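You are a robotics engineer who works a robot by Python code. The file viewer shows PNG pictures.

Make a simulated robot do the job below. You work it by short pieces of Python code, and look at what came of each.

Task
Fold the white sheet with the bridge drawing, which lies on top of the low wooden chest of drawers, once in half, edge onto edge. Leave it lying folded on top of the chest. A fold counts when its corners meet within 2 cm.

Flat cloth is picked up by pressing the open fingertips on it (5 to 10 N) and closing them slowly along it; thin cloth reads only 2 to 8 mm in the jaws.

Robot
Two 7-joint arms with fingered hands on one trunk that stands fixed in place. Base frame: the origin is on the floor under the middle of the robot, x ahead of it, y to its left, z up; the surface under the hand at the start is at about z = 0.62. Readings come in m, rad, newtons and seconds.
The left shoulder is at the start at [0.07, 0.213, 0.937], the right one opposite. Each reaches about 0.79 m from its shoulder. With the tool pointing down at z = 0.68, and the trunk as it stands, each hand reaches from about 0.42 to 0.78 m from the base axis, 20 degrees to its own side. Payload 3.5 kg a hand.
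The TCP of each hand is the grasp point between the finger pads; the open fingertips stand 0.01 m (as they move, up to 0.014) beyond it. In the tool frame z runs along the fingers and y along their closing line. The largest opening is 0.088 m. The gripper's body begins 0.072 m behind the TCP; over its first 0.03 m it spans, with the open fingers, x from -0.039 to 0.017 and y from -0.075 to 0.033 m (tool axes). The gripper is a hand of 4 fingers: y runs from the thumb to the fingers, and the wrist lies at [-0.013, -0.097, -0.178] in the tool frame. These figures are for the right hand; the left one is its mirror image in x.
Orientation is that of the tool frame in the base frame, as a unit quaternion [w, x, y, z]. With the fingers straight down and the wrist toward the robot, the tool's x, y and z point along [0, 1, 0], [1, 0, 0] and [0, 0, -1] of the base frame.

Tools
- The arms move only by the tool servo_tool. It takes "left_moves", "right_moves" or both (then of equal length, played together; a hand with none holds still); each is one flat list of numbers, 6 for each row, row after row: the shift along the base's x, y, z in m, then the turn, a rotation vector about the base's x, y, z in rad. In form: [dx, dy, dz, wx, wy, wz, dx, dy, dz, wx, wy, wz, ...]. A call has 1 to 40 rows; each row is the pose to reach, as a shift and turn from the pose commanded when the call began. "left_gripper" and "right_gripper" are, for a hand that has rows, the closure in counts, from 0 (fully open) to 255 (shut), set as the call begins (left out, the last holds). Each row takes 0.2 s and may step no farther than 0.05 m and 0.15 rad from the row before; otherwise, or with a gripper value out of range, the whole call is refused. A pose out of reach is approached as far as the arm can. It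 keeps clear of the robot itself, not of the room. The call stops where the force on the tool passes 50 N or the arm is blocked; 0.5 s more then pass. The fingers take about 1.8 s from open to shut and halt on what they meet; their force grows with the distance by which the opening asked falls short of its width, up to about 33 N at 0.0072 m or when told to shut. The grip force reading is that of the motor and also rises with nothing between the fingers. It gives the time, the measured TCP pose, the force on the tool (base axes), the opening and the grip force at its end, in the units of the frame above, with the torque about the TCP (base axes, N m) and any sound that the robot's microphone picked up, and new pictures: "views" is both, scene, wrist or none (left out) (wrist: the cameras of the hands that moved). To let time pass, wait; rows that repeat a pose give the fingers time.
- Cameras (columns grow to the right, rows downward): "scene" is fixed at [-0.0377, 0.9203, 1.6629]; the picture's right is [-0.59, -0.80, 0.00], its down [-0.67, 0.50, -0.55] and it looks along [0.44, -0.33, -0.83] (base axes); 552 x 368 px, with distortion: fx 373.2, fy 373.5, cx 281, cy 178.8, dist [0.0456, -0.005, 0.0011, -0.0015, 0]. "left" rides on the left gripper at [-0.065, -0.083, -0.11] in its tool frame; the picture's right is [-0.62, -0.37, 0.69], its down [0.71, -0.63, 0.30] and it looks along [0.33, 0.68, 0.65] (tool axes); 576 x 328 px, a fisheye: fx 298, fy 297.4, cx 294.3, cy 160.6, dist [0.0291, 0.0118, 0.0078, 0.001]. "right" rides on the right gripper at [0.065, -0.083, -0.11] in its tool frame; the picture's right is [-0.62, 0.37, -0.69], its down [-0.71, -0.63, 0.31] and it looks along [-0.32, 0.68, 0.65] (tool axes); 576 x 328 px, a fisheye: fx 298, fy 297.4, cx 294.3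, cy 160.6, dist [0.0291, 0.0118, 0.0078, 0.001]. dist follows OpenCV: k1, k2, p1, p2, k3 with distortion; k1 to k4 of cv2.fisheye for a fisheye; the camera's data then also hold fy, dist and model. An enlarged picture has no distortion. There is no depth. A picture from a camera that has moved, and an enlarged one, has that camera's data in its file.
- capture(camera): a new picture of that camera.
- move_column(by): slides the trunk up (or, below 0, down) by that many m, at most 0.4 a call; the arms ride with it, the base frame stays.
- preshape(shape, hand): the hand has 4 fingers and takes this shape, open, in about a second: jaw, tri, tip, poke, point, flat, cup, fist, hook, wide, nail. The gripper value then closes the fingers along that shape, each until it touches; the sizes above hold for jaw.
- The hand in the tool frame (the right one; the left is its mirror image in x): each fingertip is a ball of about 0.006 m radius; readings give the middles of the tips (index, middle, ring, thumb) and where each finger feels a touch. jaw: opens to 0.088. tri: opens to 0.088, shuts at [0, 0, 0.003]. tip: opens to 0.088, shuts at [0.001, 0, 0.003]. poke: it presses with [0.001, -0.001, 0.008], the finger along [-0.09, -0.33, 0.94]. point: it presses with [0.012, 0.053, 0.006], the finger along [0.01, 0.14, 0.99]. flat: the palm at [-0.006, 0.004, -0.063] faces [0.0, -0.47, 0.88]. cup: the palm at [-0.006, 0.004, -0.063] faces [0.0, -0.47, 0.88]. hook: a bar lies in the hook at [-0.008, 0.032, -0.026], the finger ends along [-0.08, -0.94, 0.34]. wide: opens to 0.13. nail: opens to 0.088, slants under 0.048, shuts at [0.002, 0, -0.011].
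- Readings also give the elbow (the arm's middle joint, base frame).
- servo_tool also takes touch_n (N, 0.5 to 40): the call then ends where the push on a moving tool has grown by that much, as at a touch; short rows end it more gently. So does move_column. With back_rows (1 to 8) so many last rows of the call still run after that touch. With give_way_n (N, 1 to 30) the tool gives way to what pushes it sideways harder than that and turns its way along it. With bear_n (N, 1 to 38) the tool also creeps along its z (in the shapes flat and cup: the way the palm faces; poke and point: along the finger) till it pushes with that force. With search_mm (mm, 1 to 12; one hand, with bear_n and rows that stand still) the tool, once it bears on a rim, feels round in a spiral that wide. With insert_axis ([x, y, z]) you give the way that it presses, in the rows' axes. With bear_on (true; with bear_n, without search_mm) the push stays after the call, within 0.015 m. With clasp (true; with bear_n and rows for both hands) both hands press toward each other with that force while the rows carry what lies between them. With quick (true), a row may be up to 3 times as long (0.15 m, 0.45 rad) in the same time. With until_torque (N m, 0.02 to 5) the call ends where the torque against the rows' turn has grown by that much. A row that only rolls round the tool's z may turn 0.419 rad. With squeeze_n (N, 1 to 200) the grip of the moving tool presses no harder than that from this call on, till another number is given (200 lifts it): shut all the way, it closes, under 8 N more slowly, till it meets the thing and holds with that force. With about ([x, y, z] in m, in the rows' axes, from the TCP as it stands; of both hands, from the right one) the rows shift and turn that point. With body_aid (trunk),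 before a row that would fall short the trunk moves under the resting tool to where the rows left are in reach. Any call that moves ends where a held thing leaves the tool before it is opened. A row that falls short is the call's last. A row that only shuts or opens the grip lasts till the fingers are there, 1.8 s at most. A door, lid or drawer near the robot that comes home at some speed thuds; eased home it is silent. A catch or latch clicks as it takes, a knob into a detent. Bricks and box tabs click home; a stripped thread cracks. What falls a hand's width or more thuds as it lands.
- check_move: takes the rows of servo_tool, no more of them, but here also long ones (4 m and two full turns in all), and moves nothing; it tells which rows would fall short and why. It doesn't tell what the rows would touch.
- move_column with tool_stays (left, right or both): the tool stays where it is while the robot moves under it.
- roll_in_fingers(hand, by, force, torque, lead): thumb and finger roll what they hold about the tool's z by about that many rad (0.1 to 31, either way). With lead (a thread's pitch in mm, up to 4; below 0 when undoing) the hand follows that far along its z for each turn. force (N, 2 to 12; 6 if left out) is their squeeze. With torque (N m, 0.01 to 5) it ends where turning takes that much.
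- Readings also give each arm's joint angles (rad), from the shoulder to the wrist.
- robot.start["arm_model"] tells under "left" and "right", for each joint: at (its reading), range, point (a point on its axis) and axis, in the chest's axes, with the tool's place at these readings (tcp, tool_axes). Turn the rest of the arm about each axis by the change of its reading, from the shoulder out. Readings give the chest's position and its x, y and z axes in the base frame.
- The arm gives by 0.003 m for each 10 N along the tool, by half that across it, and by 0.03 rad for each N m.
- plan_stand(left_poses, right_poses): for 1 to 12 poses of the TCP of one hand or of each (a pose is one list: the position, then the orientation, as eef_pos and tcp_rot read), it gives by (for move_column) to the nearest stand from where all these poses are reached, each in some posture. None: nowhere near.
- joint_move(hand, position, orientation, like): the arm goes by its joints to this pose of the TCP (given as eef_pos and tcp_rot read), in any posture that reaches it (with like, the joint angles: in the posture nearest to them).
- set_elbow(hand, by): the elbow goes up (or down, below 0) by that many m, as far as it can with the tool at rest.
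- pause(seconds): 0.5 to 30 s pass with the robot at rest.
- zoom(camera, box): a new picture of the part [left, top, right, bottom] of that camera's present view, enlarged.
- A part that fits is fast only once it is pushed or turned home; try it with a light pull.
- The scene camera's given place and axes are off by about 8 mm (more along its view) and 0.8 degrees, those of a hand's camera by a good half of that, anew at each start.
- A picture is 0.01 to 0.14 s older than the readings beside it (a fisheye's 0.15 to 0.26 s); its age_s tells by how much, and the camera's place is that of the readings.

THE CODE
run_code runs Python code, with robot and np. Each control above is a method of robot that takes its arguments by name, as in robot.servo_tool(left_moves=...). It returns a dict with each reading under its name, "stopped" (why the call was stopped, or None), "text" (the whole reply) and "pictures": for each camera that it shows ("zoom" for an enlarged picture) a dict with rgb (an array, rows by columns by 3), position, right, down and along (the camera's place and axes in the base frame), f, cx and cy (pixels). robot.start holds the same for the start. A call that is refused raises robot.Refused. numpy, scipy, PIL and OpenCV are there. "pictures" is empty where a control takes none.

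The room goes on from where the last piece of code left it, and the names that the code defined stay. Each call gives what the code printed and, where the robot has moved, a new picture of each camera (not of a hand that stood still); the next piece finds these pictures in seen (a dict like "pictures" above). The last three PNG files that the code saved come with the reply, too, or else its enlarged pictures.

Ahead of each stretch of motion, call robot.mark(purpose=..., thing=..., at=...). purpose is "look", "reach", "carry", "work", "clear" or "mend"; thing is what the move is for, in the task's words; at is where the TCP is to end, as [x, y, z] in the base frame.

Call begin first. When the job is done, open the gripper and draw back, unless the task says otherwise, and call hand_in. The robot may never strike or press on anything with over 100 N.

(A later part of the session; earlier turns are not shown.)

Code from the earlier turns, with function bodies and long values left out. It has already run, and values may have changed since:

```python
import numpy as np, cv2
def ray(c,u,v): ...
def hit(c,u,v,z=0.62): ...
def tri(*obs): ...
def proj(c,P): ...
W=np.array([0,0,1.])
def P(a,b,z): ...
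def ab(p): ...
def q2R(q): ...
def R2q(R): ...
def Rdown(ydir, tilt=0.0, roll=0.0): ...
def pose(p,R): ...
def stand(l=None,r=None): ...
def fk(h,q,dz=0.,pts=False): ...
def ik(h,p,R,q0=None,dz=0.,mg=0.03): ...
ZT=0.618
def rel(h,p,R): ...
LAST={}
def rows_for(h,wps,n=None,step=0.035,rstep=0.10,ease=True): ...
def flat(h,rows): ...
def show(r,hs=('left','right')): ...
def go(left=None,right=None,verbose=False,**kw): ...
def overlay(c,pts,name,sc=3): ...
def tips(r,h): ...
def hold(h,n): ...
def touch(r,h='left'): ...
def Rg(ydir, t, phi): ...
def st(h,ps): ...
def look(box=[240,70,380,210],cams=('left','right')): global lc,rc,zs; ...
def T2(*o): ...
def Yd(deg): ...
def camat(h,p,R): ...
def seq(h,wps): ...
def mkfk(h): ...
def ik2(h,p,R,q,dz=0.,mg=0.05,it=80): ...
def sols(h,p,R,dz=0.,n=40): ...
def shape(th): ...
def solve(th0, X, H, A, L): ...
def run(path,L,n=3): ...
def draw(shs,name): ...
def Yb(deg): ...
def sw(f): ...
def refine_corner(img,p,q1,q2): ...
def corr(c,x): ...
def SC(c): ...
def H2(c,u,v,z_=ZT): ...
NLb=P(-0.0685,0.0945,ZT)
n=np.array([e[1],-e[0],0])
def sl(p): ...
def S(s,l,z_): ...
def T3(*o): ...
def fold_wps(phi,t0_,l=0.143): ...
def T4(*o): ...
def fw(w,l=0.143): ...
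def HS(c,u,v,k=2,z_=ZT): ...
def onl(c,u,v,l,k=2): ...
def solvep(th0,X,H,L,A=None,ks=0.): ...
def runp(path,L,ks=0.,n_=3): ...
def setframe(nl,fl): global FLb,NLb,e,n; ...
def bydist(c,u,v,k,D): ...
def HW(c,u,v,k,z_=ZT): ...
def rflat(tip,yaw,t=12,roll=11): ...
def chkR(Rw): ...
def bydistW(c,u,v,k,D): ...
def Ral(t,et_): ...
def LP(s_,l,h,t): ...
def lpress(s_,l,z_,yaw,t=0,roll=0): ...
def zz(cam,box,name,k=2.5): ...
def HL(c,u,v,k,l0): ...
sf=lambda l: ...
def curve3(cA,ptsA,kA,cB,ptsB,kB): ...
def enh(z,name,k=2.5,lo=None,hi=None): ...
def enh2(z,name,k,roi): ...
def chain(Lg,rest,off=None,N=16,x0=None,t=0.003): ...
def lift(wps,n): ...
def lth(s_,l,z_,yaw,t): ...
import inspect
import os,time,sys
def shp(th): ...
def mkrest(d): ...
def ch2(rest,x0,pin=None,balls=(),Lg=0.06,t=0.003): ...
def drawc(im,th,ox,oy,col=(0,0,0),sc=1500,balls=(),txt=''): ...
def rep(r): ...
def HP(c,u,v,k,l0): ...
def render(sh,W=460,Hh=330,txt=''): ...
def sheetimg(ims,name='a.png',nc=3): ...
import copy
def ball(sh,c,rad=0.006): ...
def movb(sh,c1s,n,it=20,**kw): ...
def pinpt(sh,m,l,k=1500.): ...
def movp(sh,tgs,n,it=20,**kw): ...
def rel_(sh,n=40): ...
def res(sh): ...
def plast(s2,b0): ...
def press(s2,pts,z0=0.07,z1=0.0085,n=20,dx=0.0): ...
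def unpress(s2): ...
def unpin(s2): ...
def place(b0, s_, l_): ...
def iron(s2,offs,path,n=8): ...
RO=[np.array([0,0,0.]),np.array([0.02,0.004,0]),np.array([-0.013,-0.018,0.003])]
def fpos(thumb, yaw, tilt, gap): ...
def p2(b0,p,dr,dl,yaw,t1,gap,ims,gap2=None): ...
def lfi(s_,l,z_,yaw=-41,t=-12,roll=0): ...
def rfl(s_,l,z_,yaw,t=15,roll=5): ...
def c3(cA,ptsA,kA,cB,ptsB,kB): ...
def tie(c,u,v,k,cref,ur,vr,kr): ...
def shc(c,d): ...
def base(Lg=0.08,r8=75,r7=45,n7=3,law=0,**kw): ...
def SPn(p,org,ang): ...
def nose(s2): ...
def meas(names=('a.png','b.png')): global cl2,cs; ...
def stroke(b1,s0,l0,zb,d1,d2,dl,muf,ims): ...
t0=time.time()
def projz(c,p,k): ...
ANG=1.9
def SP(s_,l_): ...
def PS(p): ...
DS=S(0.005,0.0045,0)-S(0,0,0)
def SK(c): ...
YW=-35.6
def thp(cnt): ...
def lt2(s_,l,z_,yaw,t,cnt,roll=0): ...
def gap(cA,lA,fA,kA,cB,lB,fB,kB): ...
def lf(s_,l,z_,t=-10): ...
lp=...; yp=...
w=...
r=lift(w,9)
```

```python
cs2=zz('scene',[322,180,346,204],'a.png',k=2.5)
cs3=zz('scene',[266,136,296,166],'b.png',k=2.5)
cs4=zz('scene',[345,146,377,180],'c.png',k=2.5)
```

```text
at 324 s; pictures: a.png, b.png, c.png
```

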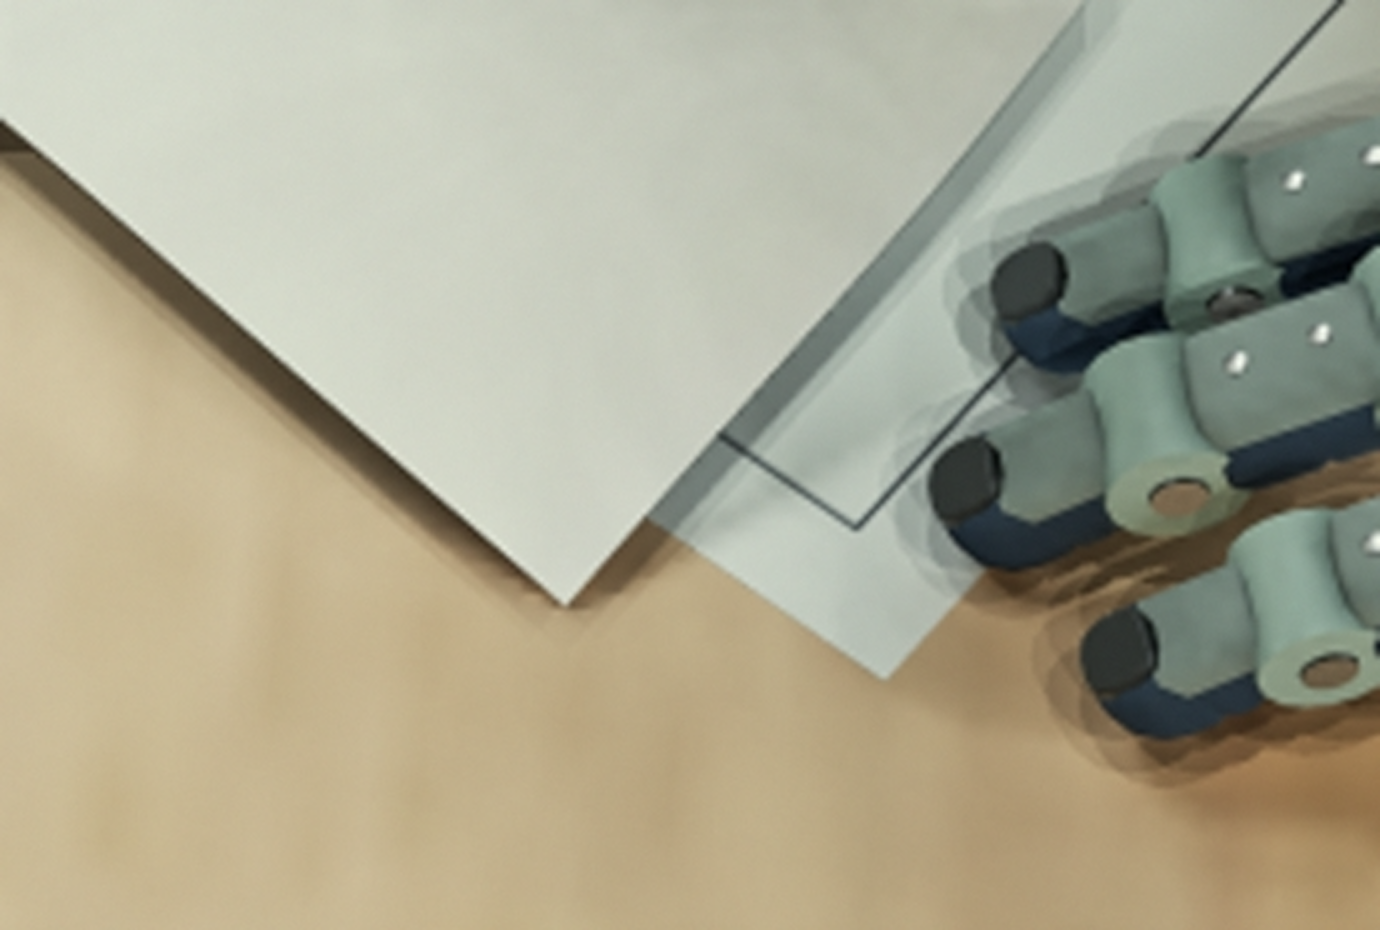

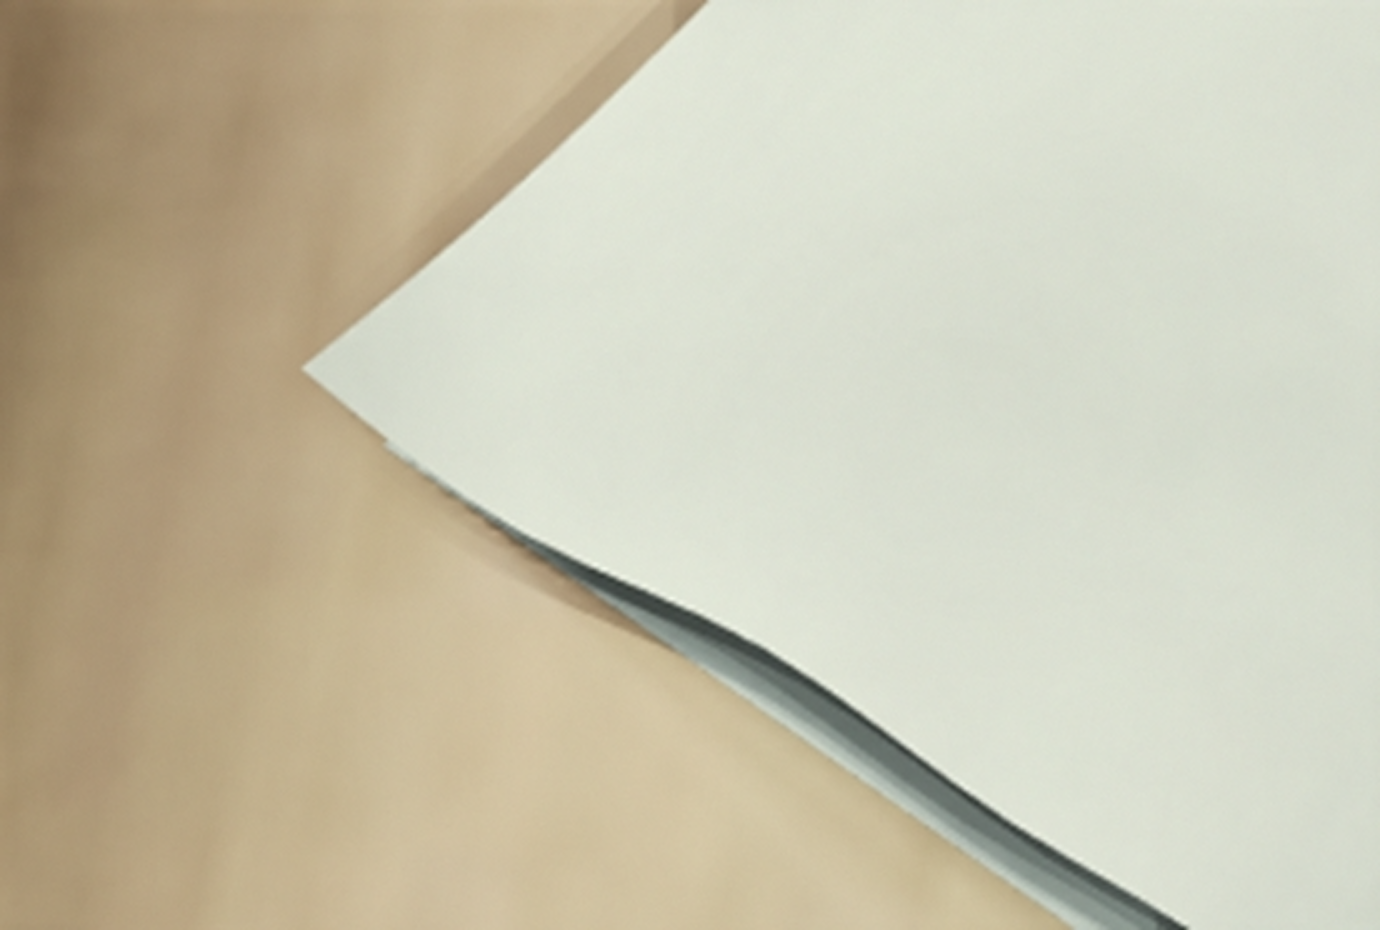

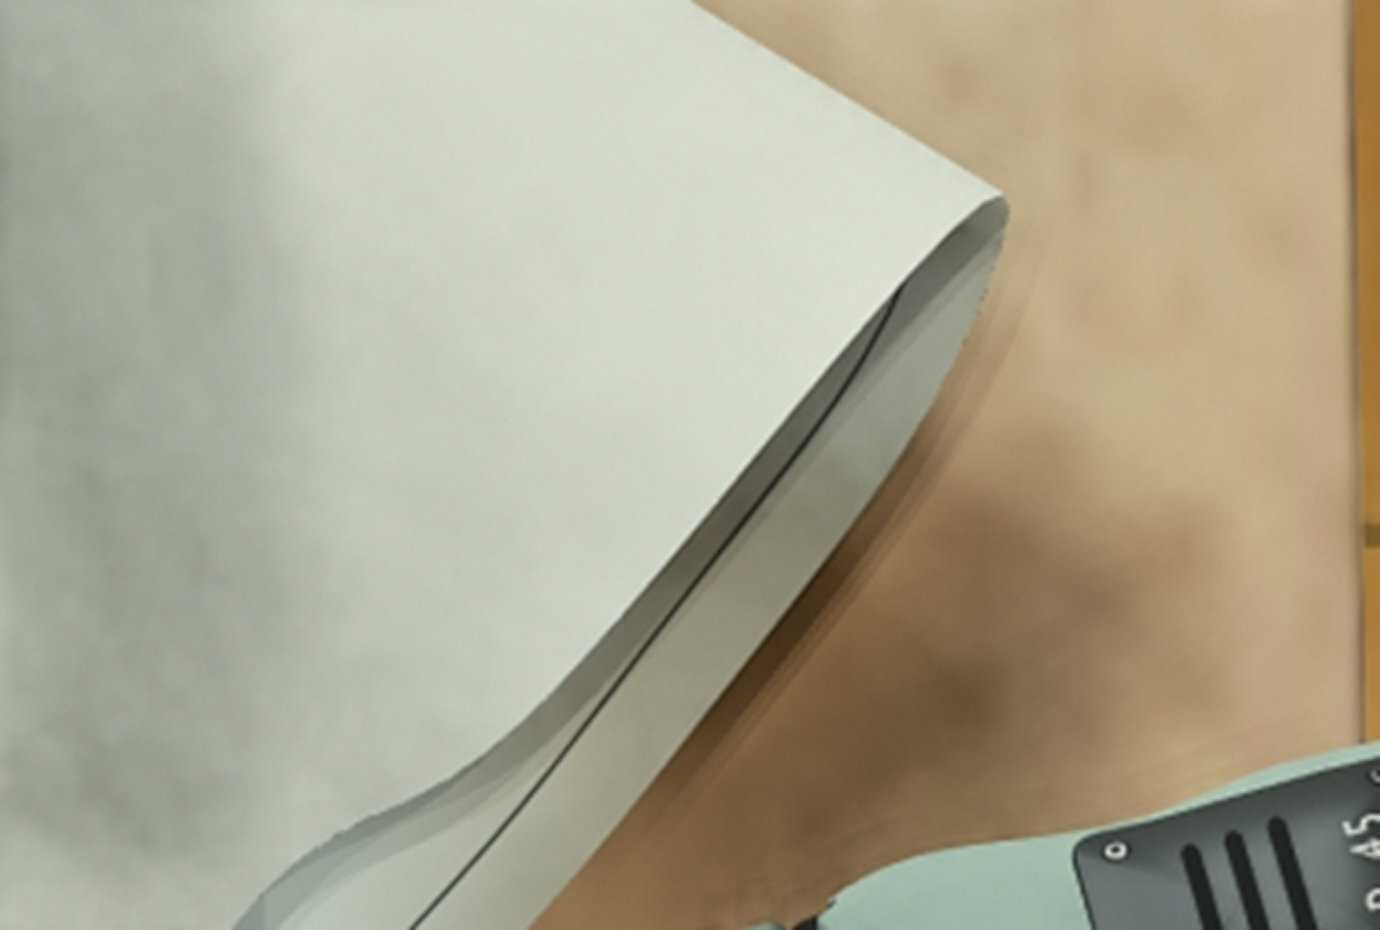

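```python
A_=PS(HS(SK(cs2),886,680,2.5));B_=PS(HS(SK(cs3),384,444,2.5));ang_=np.degrees(np.arctan2(B_[0]-A_[0],B_[1]-A_[1]));print(A_,B_,ang_)
for z in (0.618,0.621): print(z,SPn(PS(HS(SK(cs2),565,606,2.5,z)),A_[:2],ang_).round(4),SPn(PS(HS(SK(cs3),302,368,2.5,z)),B_[:2],ang_).round(4))
for z in (0.645,0.655,0.66): print(z,SPn(PS(HS(SK(cs4),1005,198,2.5,z)),A_[:2],ang_).round(4))
```

```text
[ 0.0002 -0.0009  0.618 ] [-0.0099  0.2955  0.618 ] -1.9516314071148346
0.618 [-0.0118  0.0246] [0.002  0.0144]
0.621 [-0.0135  0.0238] [0.0003 0.0128]
0.645 [0.2029 0.0113]
0.655 [0.1951 0.0086]
0.66 [0.1913 0.0072]
at 324 s; pictures: none, as the robot has not moved
```

```python
b2=rel_(base(Lg=0.09,r7=0,r8=80,law=1));print(res(b2),nose(b2))
def edgeE(b,le,e,dl,fl,path,ims,lock=True):
    s2=copy.deepcopy(b);s2.mu=0.1;s2.pins=[pinpt(s2,0.2099,le)];p0=s2.pins[0][2].copy()
    movp(s2,[[e,p0[1]+dl,0.012]],20);s2.settle(8,prox=0.005);idx,bb,tg,k_=s2.pins[0];F=k_*(tg-(s2.X[idx]*bb[:,None]).sum(0))
    ims.append(render(s2,txt=f'{le} {e} {dl} F{np.round(F,2)}\n'+res(s2)+str(nose(s2))))
    if lock:
        s2.balls=[ball(s2,[fl[0]-0.01,fl[1]+d,0.09]) for d in (-0.014,0,0.014)];s2.fc=[]
        movb(s2,[[fl[0],fl[1]+d,0.0085] for d in (-0.014,0,0.014)],20,it=12)
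        s2.balls=[];s2.fc=[];s2.pins+=[place(s2,fl[0],fl[1]+d) for d in (-0.014,0.014)]
        s2.fix=[s2.ix(5,int(fl[1]/0.027)),s2.ix(5,int(fl[1]/0.027)+1),s2.ix(2,7)];s2.Xf=s2.X.copy();s2.settle(5)
    ims.append(render(s2,txt=res(s2)+str(nose(s2))))
    mz=iron(s2,RO,path);ims.append(render(s2,txt=res(s2)))
    unpress(s2);s2.fix=list(b.fix);s2.Xf=b.Xf.copy();unpin(s2);print((le,e,dl,fl),res(s2),round(mz,3),plast(s2,b),round(time.time()-t0))
ims=[];t0=time.time()
PATH=[(0.18,0.026,0.08),(0.186,0.026,0.04),(0.197,0.026,0.022),(0.208,0.026,0.0085)]
edgeE(b2,0.17,0.066,0,(0.14,0.15),PATH,ims)
edgeE(b2,0.17,0.06,-0.02,(0.135,0.12),PATH,ims)
edgeE(b2,0.17,0.06,-0.02,(0.135,0.12),PATH,ims,lock=False)
edgeE(b2,0.055,0.056,-0.005,(0.135,0.08),PATH,ims)
sheetimg(ims)
```

```text
near [-6 19  2] far [19 18  3] [198   1  34]
(0.17, 0.066, 0, (0.14, 0.15)) near [15  3  2] far [17  3  8] 0.068 (9,0)-(9,1):76 (9,1)-(9,2):86 (9,2)-(9,3):77 (9,3)-(9,4):55 (9,4)-(9,5):35 (9,5)-(9,6):15 10
(0.17, 0.06, -0.02, (0.135, 0.12)) near [15  3  2] far [17  3  7] 0.07 (9,0)-(9,1):85 (9,1)-(9,2):85 (9,2)-(9,3):67 (9,3)-(9,4):50 (9,4)-(9,5):33 (9,5)-(9,6):16 21
(0.17, 0.06, -0.02, (0.135, 0.12)) near [12  5  2] far [17  5  6] 0.086 (9,0)-(9,1):85 (9,1)-(9,2):80 (9,2)-(9,3):53 (9,3)-(9,4):32 (9,4)-(9,5):12 29
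(0.055, 0.056, -0.005, (0.135, 0.08)) near [11  6  2] far [17  6  6] 0.089 (9,0)-(9,1):70 (9,1)-(9,2):81 (9,2)-(9,3):56 (9,3)-(9,4):34 (9,4)-(9,5):15 39
at 324 s; pictures: a.png
```

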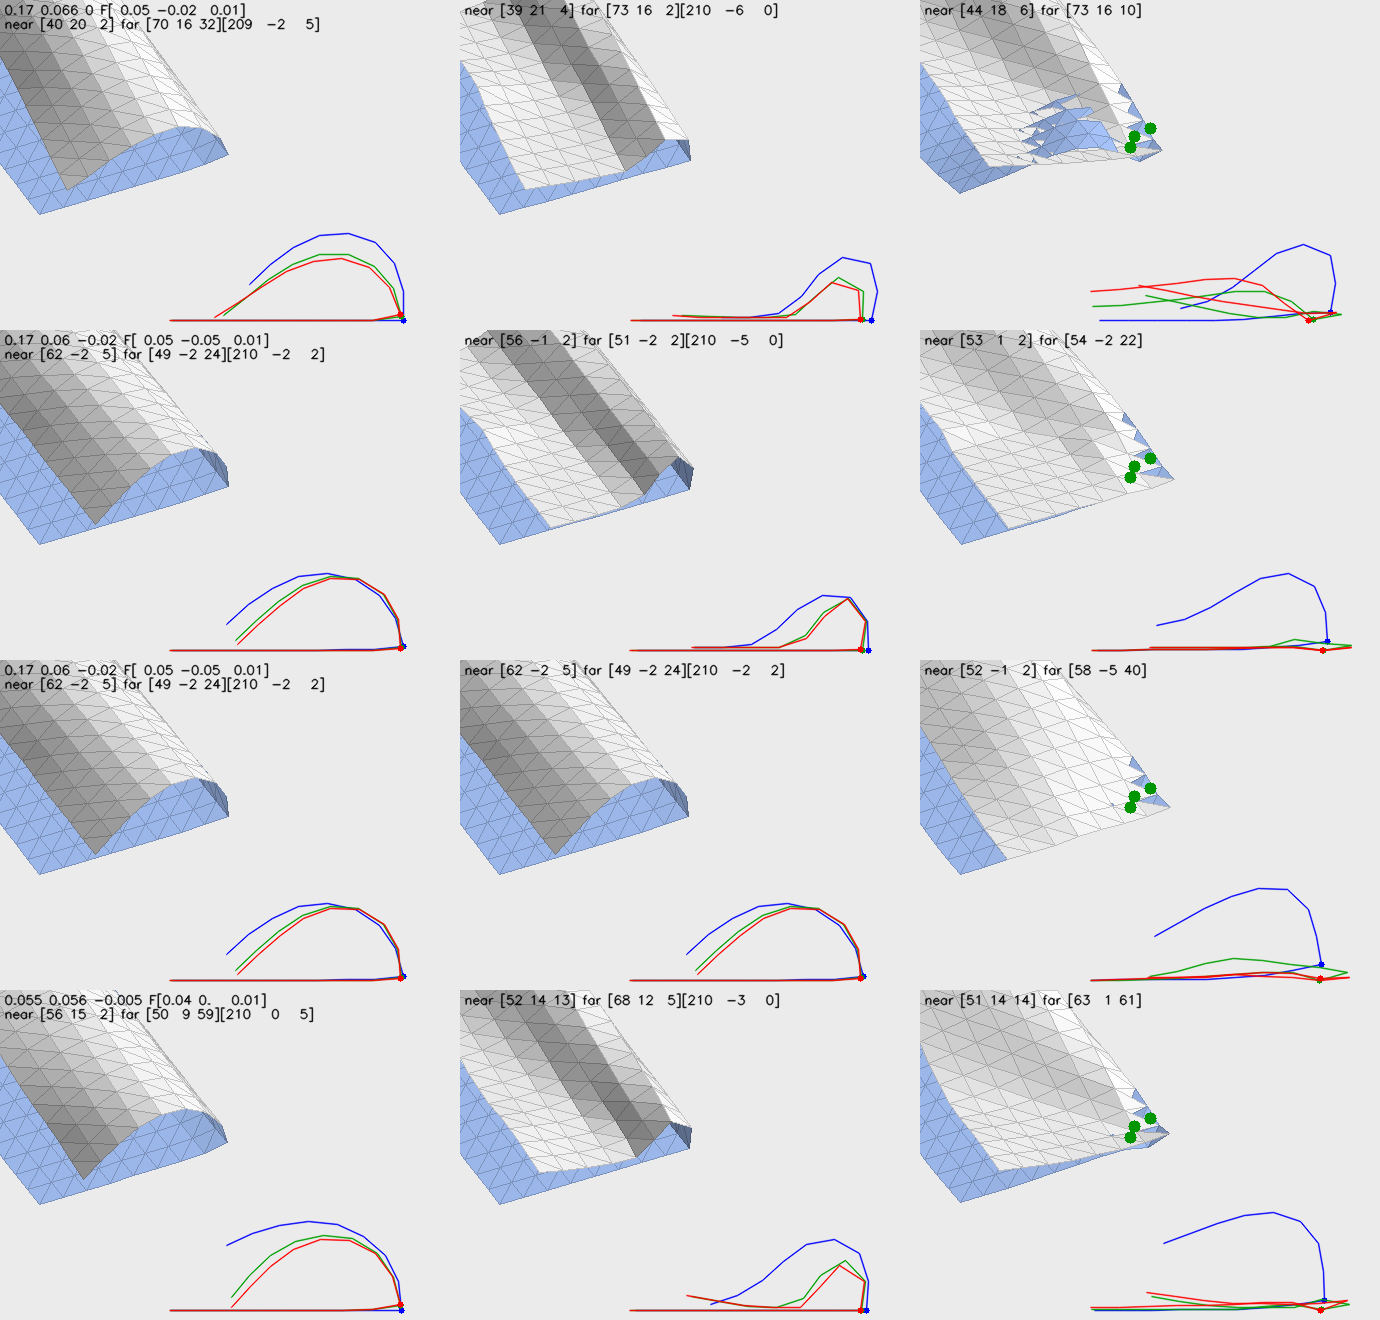

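```python
def edgeF(b,le,e,dl,path,muf,ims,ro=RO):
    s2=copy.deepcopy(b);s2.mu=0.1;s2.muf=muf;s2.pins=[pinpt(s2,0.2099,le)];p0=s2.pins[0][2].copy()
    movp(s2,[[e,p0[1]+dl,0.014]],16);s2.settle(8,prox=0.005)
    s2.fix=[s2.ix(2,6),s2.ix(2,7),s2.ix(0,6)];s2.Xf=s2.X.copy()
    ims.append(render(s2,txt=f'{le} {e} {dl} mu{muf} {path[0][0]}\n'+res(s2)+str(nose(s2))))
    mz=iron(s2,ro,path,n=8);ims.append(render(s2,txt=res(s2)))
    unpress(s2);s2.fix=list(b.fix);s2.Xf=b.Xf.copy();unpin(s2);print((le,e,dl,muf,path[0][0]),res(s2),round(mz,3),plast(s2,b),round(time.time()-t0))
ims=[];t0=time.time()
PA=[(0.18,0.026,0.085),(0.186,0.026,0.04),(0.197,0.026,0.022),(0.208,0.026,0.0085)]
PB=[(0.16,0.026,0.09),(0.168,0.026,0.04),(0.185,0.026,0.02),(0.206,0.026,0.0085)]
for e,dl,P_,mu_ in [(0.078,0,PA,0.8),(0.078,0,PA,0.4),(0.078,0,PB,0.8),(0.078,0,PB,0.4),(0.066,0,PB,0.4),(0.085,-0.012,PA,0.8),(0.085,-0.012,PB,0.8),(0.06,-0.012,PA,0.4)]:
    edgeF(b2,0.17,e,dl,P_,mu_,ims)
sheetimg(ims,nc=4)
```

```text
(0.17, 0.078, 0, 0.8, 0.18) near [12  5  2] far [17  5  6] 0.104 (9,0)-(9,1):86 (9,1)-(9,2):85 (9,2)-(9,3):55 (9,3)-(9,4):29 10
(0.17, 0.078, 0, 0.4, 0.18) near [-6 19  2] far [19 18  3] 0.108  17
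(0.17, 0.078, 0, 0.8, 0.16) near [7 9 2] far [17  8  4] 0.096 (9,0)-(9,1):65 (9,1)-(9,2):61 (9,2)-(9,3):40 (9,3)-(9,4):21 24
(0.17, 0.078, 0, 0.4, 0.16) near [7 9 2] far [17  8  4] 0.094 (9,0)-(9,1):63 (9,1)-(9,2):61 (9,2)-(9,3):40 (9,3)-(9,4):20 32
(0.17, 0.066, 0, 0.4, 0.16) near [8 7 2] far [17  7  5] 0.096 (9,0)-(9,1):69 (9,1)-(9,2):72 (9,2)-(9,3):47 (9,3)-(9,4):25 44
(0.17, 0.085, -0.012, 0.8, 0.18) near [9 7 2] far [17  6  5] 0.104 (9,0)-(9,1):77 (9,1)-(9,2):72 (9,2)-(9,3):47 (9,3)-(9,4):25 53
(0.17, 0.085, -0.012, 0.8, 0.16) near [19  5  2] far [23  5  4] 0.098 (9,0)-(9,1):24 (10,0)-(10,1):72 (10,1)-(10,2):71 (10,2)-(10,3):55 (10,3)-(10,4):40 (10,4)-(10,5):26 (10,5)-(10,6):12 60
(0.17, 0.06, -0.012, 0.4, 0.18) near [-6 19  2] far [19 18  3] 0.09  65
at 324 s; pictures: a.png
```

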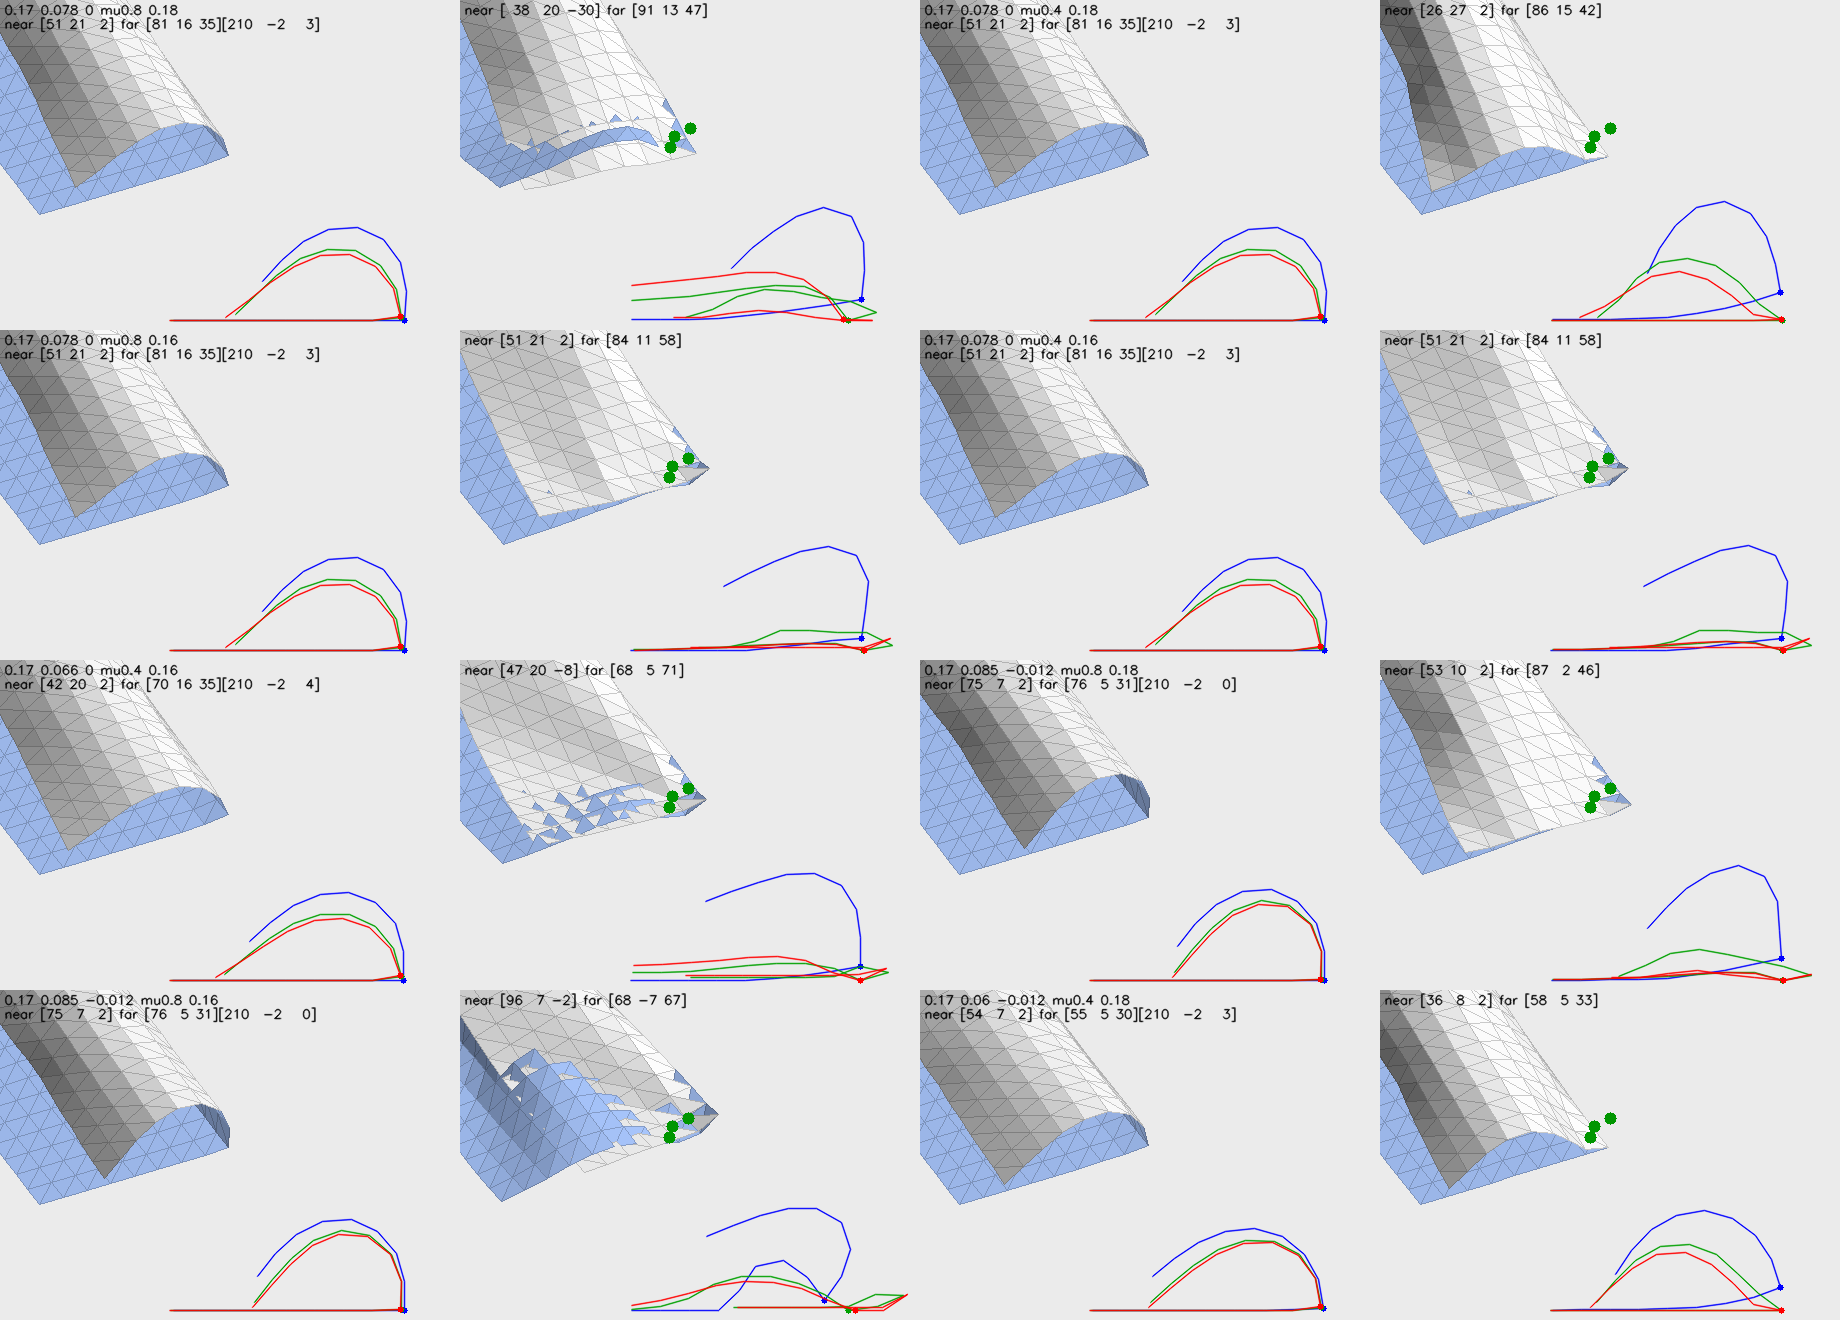

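```python
csE=zz('scene',[274,142,326,190],'c.png',k=2.5)
ORG=np.array(SP(0.0002,-0.0009));ANG=ANG-1.95;YW=-33.7-ANG;print(ORG,ANG,YW)
MF=thp(130)[1]
def le(s_,l,z_,t=0): return lfi(s_,l,z_,yaw=YW,t=t,roll=-5)
w=[lfi(0.07,0.215,0.715,yaw=-24,t=0,roll=-4),le(-0.025,0.187,0.68),le(-0.03,0.185,0.645),le(-0.024,0.185,0.631)]
print(robot.check_move(left_moves=seq('left',w+[le(0.08,0.18,0.625)]))['text'][:200].split('\n')[0])
robot.mark(purpose='mend',thing='white sheet: fingertips behind the open edge of the flap',at=list(w[-1][0]))
r=go(left=rows_for('left',w,n=15),left_gripper=130);rep(r)
cs=zz('scene',[258,106,388,212],'a.png',k=2.5)
cl=zz('left',[200,60,500,328],'b.png',k=2)
```

```text
[0.0434 0.0024] -0.050000000000000044 -33.650000000000006
every row is in reach
t 327.2 stopped: None
left ab [-0.0611  0.0904  0.633 ] F [0.7, -0.3, -0.6] w 0.043 g 0.1 q [2.185, 0.784, -0.667, 1.473, -0.956, -0.853, -1.709]
Traceback (most recent call last):
  File "code185", line 8, in <module>
    r=go(left=rows_for('left',w,n=15),left_gripper=130);rep(r)
                                                        ~~~^^^
  File "code141", line 6, in rep
    print(r['stopped'],'L',[PS(sl(t)) for t in tips(r,'left')],'R',[PS(sl(t)) for t in tips(r,'right')][1:3]);print([l for l in r['text'].split('\n') if 'ft_force' in l or 'mean' in l or 'press' in l or 'touch' in l])
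                               ~~^^^
  File "code31", line 5, in sl
    def sl(p): p=np.array(p);return np.array([(p-NLb)@n,(p-NLb)@e,p[2]])     # along the sheet, across it, height
                                                        ~~~~~~~^~
ValueError: matmul: Input operand 1 does not have enough dimensions (has 0, gufunc core with signature (n?,k),(k,m?)->(n?,m?) requires 1)
at 327 s; pictures: scene, left, c.png
```

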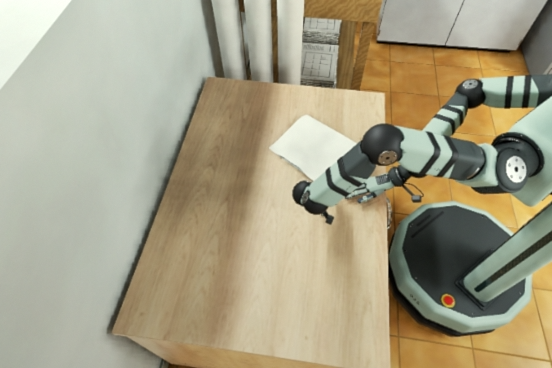

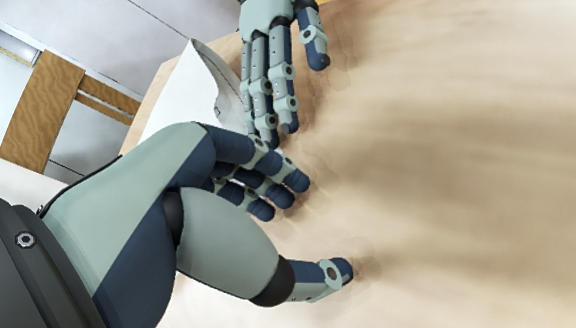

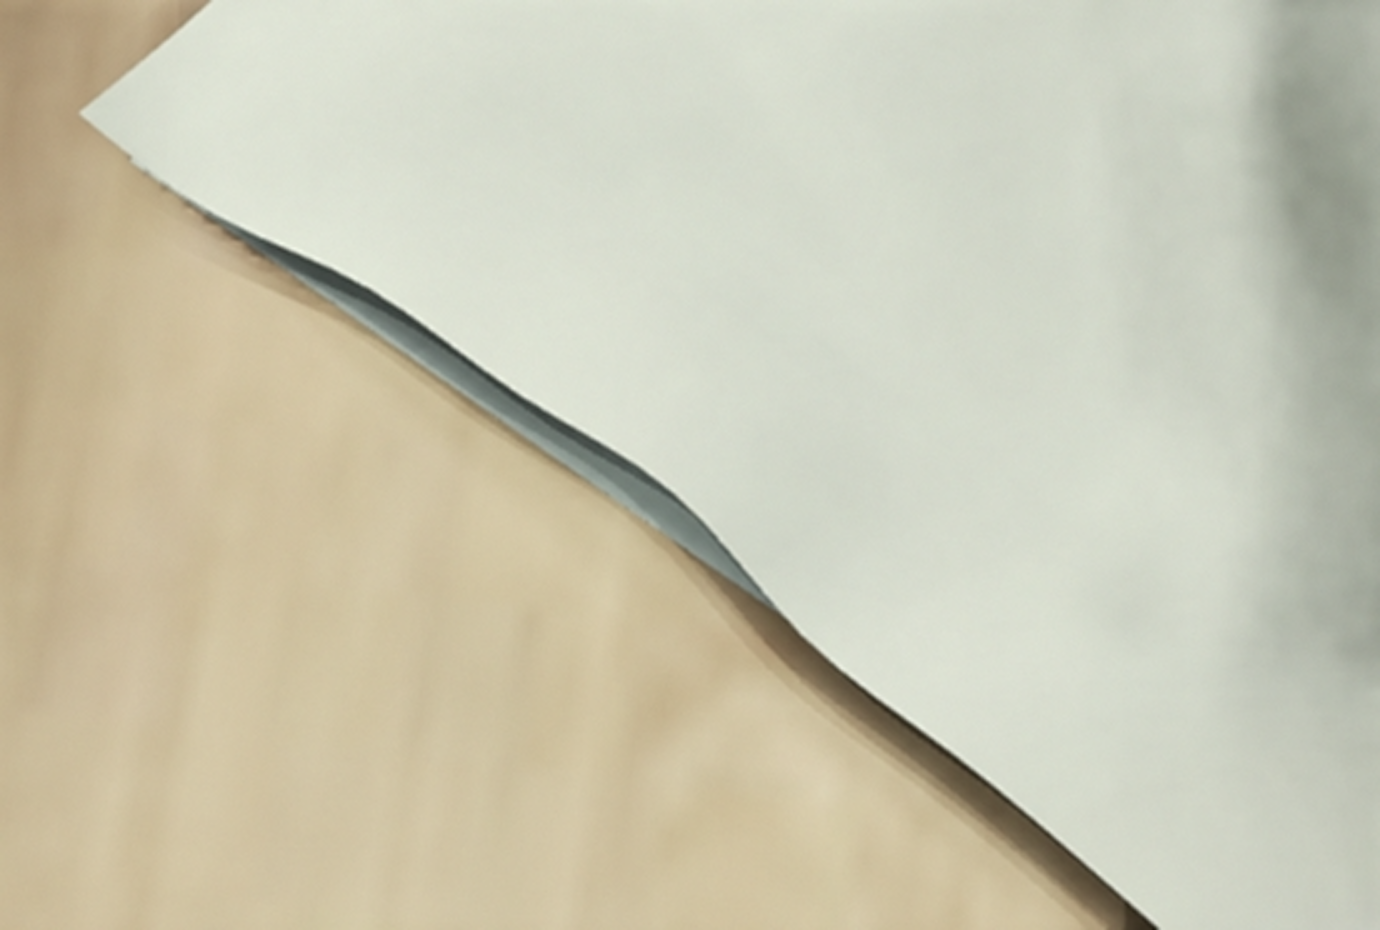

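```python
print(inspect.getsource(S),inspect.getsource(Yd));print(n,e,W,NLb,ZT)
e=np.cross(W,n);print(e,Yd(-33.7),Yd(56.3))
print([PS(sl(t)) for t in tips(LAST,'left')],[PS(sl(t)) for t in tips(LAST,'right')])
print(DS,S(0.005,0.0045,0)-S(0,0,0))
print('lower',PS(HS(SK(cs2),886,680,2.5)),PS(HS(SK(cs3),384,444,2.5)))
cs=zz('scene',[258,106,388,212],'a.png',k=2.5)
cl=zz('left',[130,0,400,200],'b.png',k=2)
```

```text
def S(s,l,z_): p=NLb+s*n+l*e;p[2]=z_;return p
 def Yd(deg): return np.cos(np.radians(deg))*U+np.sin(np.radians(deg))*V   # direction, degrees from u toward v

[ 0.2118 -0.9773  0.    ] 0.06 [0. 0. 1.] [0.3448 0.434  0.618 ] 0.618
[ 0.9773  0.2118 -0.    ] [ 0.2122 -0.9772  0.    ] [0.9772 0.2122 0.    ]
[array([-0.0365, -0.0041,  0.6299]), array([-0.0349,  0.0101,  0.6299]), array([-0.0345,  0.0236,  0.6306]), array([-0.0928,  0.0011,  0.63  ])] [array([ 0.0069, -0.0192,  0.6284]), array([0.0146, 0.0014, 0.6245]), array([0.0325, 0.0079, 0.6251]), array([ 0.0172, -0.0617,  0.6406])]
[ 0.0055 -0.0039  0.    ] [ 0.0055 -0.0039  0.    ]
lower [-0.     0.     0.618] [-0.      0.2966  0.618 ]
at 327 s; pictures: a.png, b.png
```

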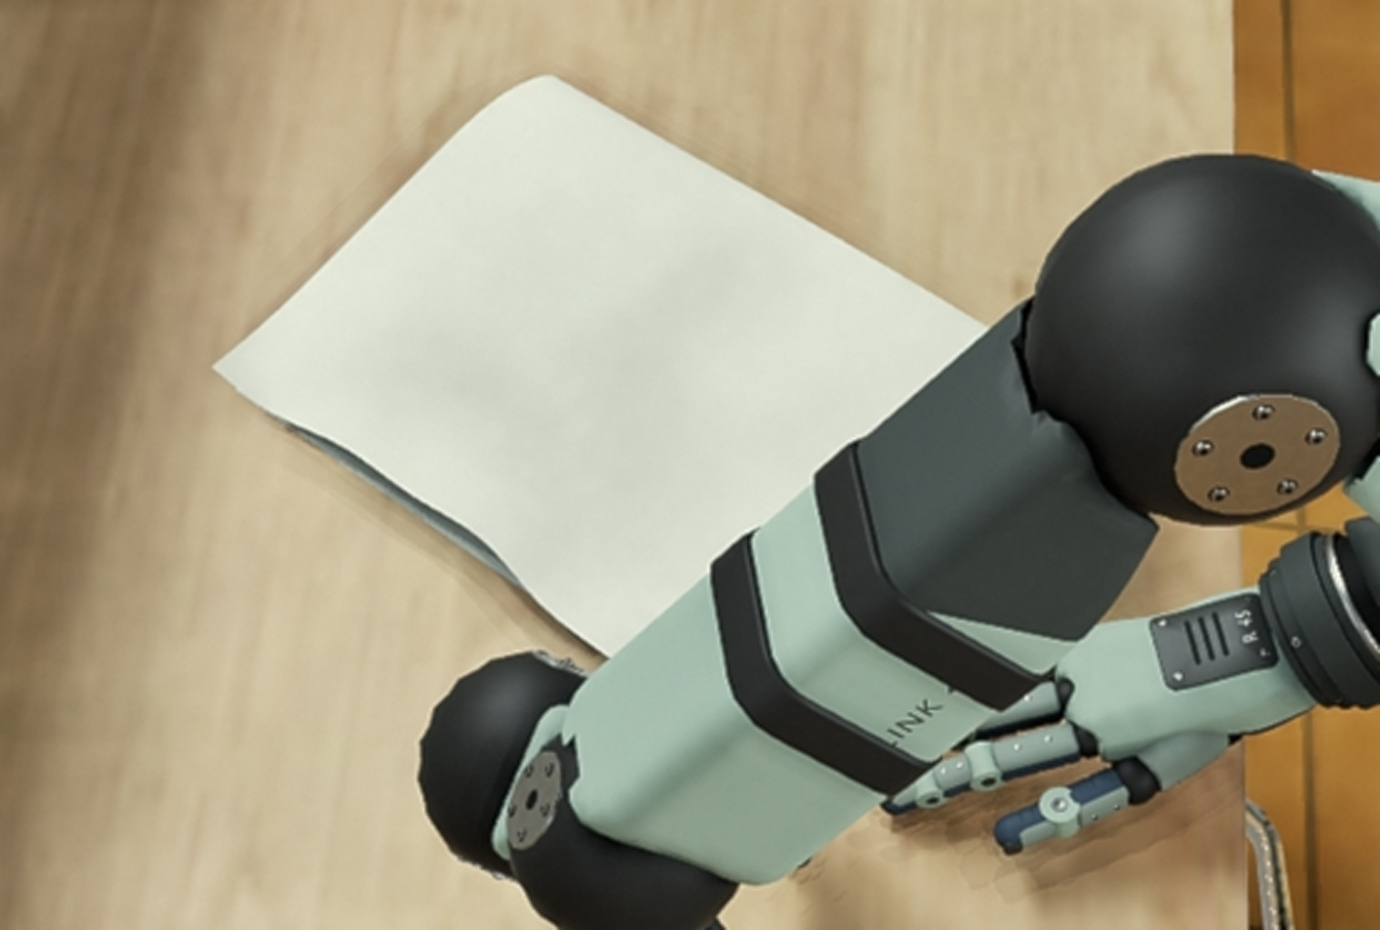

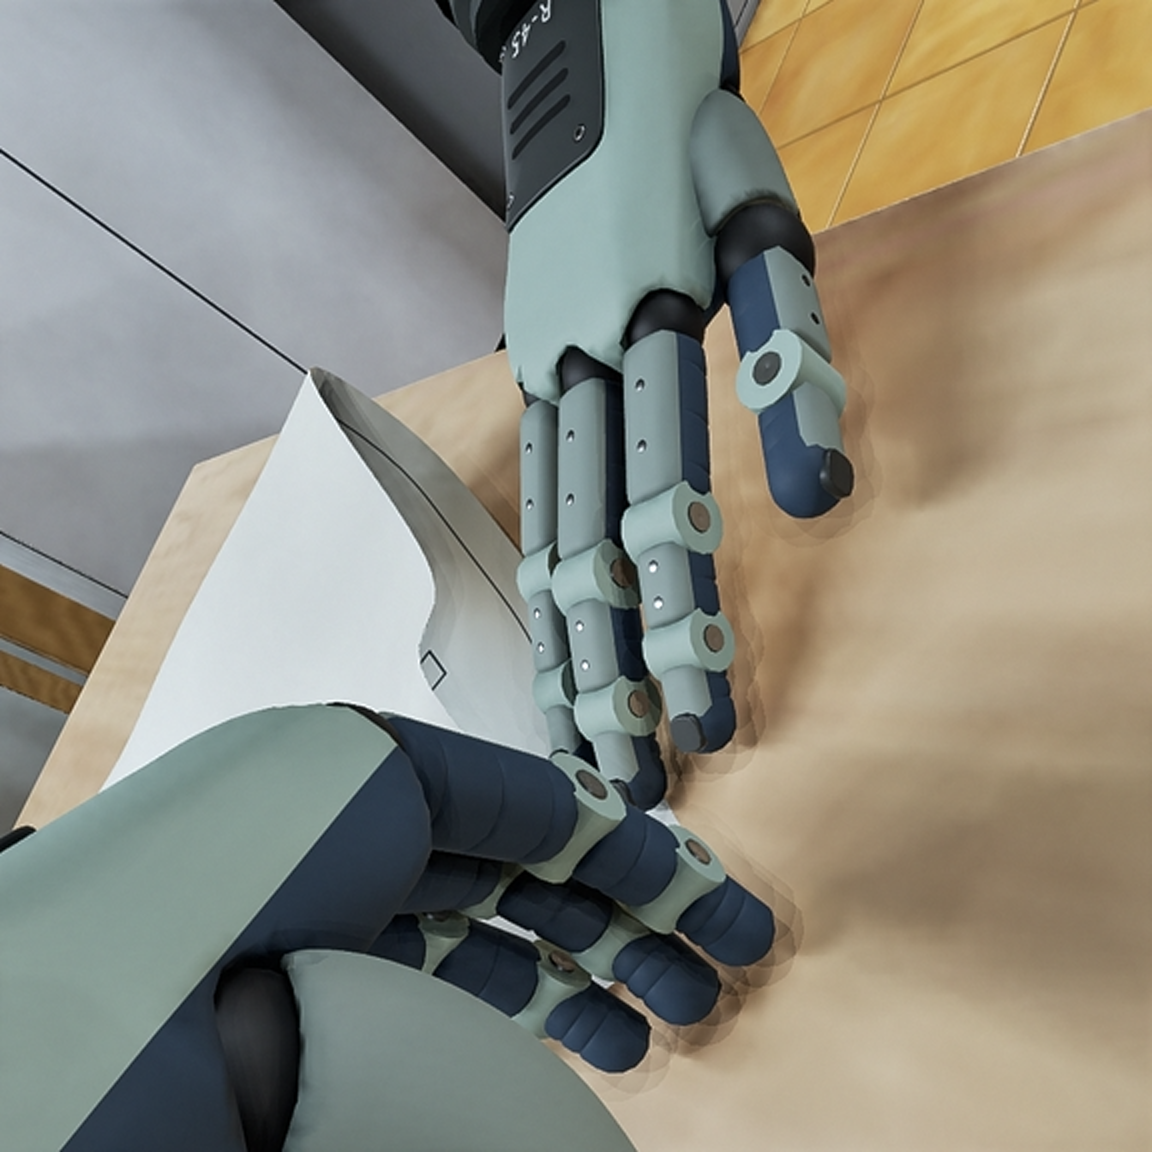

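```python
def HSs(c,u,v,k,fn):
    best=None
    for z in np.arange(0.615,0.66,0.0005):
        p=PS(HS(c,u,v,k,z));d=abs(p[0]-fn(p[1]))
        if best is None or d<best[0]: best=(d,p)
    return best[1]
for uv in [(220,215),(300,255),(370,292),(440,345),(520,402),(600,447),(660,483),(700,520),(745,572),(800,635),(860,688),(950,752),(1050,835),(1150,925)]:
    print(uv,HSs(SK(csE),*uv,2.5,lambda l:-0.012+0.014*(l-0.025)/0.286),HSs(SK(csE),*uv,2.5,lambda l:-0.008+0.014*(l-0.025)/0.286))
```

```text
(220, 215) [0.0002 0.2749 0.62  ] [0.0031 0.2776 0.615 ]
(300, 255) [-0.0008  0.2547  0.6265] [0.0035 0.2585 0.619 ]
(370, 292) [-0.0017  0.2373  0.6315] [0.0026 0.241  0.624 ]
(440, 345) [-0.0025  0.2203  0.6315] [0.0018 0.2239 0.624 ]
(520, 402) [-0.0033  0.2011  0.6325] [0.0007 0.2043 0.6255]
(600, 447) [-0.0044  0.182   0.6375] [-0.0001  0.1853  0.63  ]
(660, 483) [-0.005   0.1681  0.64  ] [-0.0009  0.1711  0.633 ]
(700, 520) [-0.0056  0.1585  0.6385] [-0.0013  0.1617  0.631 ]
(745, 572) [-0.0059  0.1479  0.633 ] [-0.0019  0.1508  0.626 ]
(800, 635) [-0.0065  0.1348  0.627 ] [-0.0025  0.1375  0.62  ]
(860, 688) [-0.0072  0.1208  0.625 ] [-0.0032  0.1234  0.618 ]
(950, 752) [-0.0082  0.1003  0.6265] [-0.0043  0.1028  0.6195]
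(1050, 835) [-0.0095  0.0775  0.625 ] [-0.0053  0.08    0.6175]
(1150, 925) [-0.0105  0.0549  0.621 ] [-0.0071  0.0568  0.615 ]
at 327 s; pictures: none, as the robot has not moved
```

```python
w=[le(-0.042,0.04,0.642),le(-0.042,0.13,0.645),le(-0.034,0.170,0.633),le(-0.018,0.172,0.6305)]
w2=[le(0.025,0.170,0.6305)]
robot.mark(purpose='mend',thing='white sheet: push the flap by its open edge',at=list(w2[-1][0]))
r=go(left=rows_for('left',w,n=9)+[le(-0.018+0.043*f,0.172-0.002*f,0.6305) for f in np.arange(1,8)/7]);rep(r)
cs=zz('scene',[258,106,388,212],'a.png',k=2.5)
cl=zz('left',[130,0,576,328],'b.png',k=2)
```

```text
t 330.8 stopped: None
left ab [0.076  0.1872 0.6306] F [0.6, -0.7, -0.1] w 0.0428 g 0.1 q [1.7, 0.812, 0.267, 0.754, -0.571, -1.262, -1.529]
None L [array([0.0239, 0.1525, 0.6275]), array([0.0246, 0.1663, 0.628 ]), array([0.0259, 0.1802, 0.6282]), array([-0.0324,  0.1578,  0.6276])] R [array([0.0143, 0.0034, 0.6265]), array([0.0323, 0.0089, 0.6265])]
['left_ft_force: [0.6, -0.7, -0.1]', 'right_ft_force: [-0.4, -1.6, 7.8]', 'right_still pressing with: 7']
at 332 s; pictures: scene, left, a.png, b.png
```

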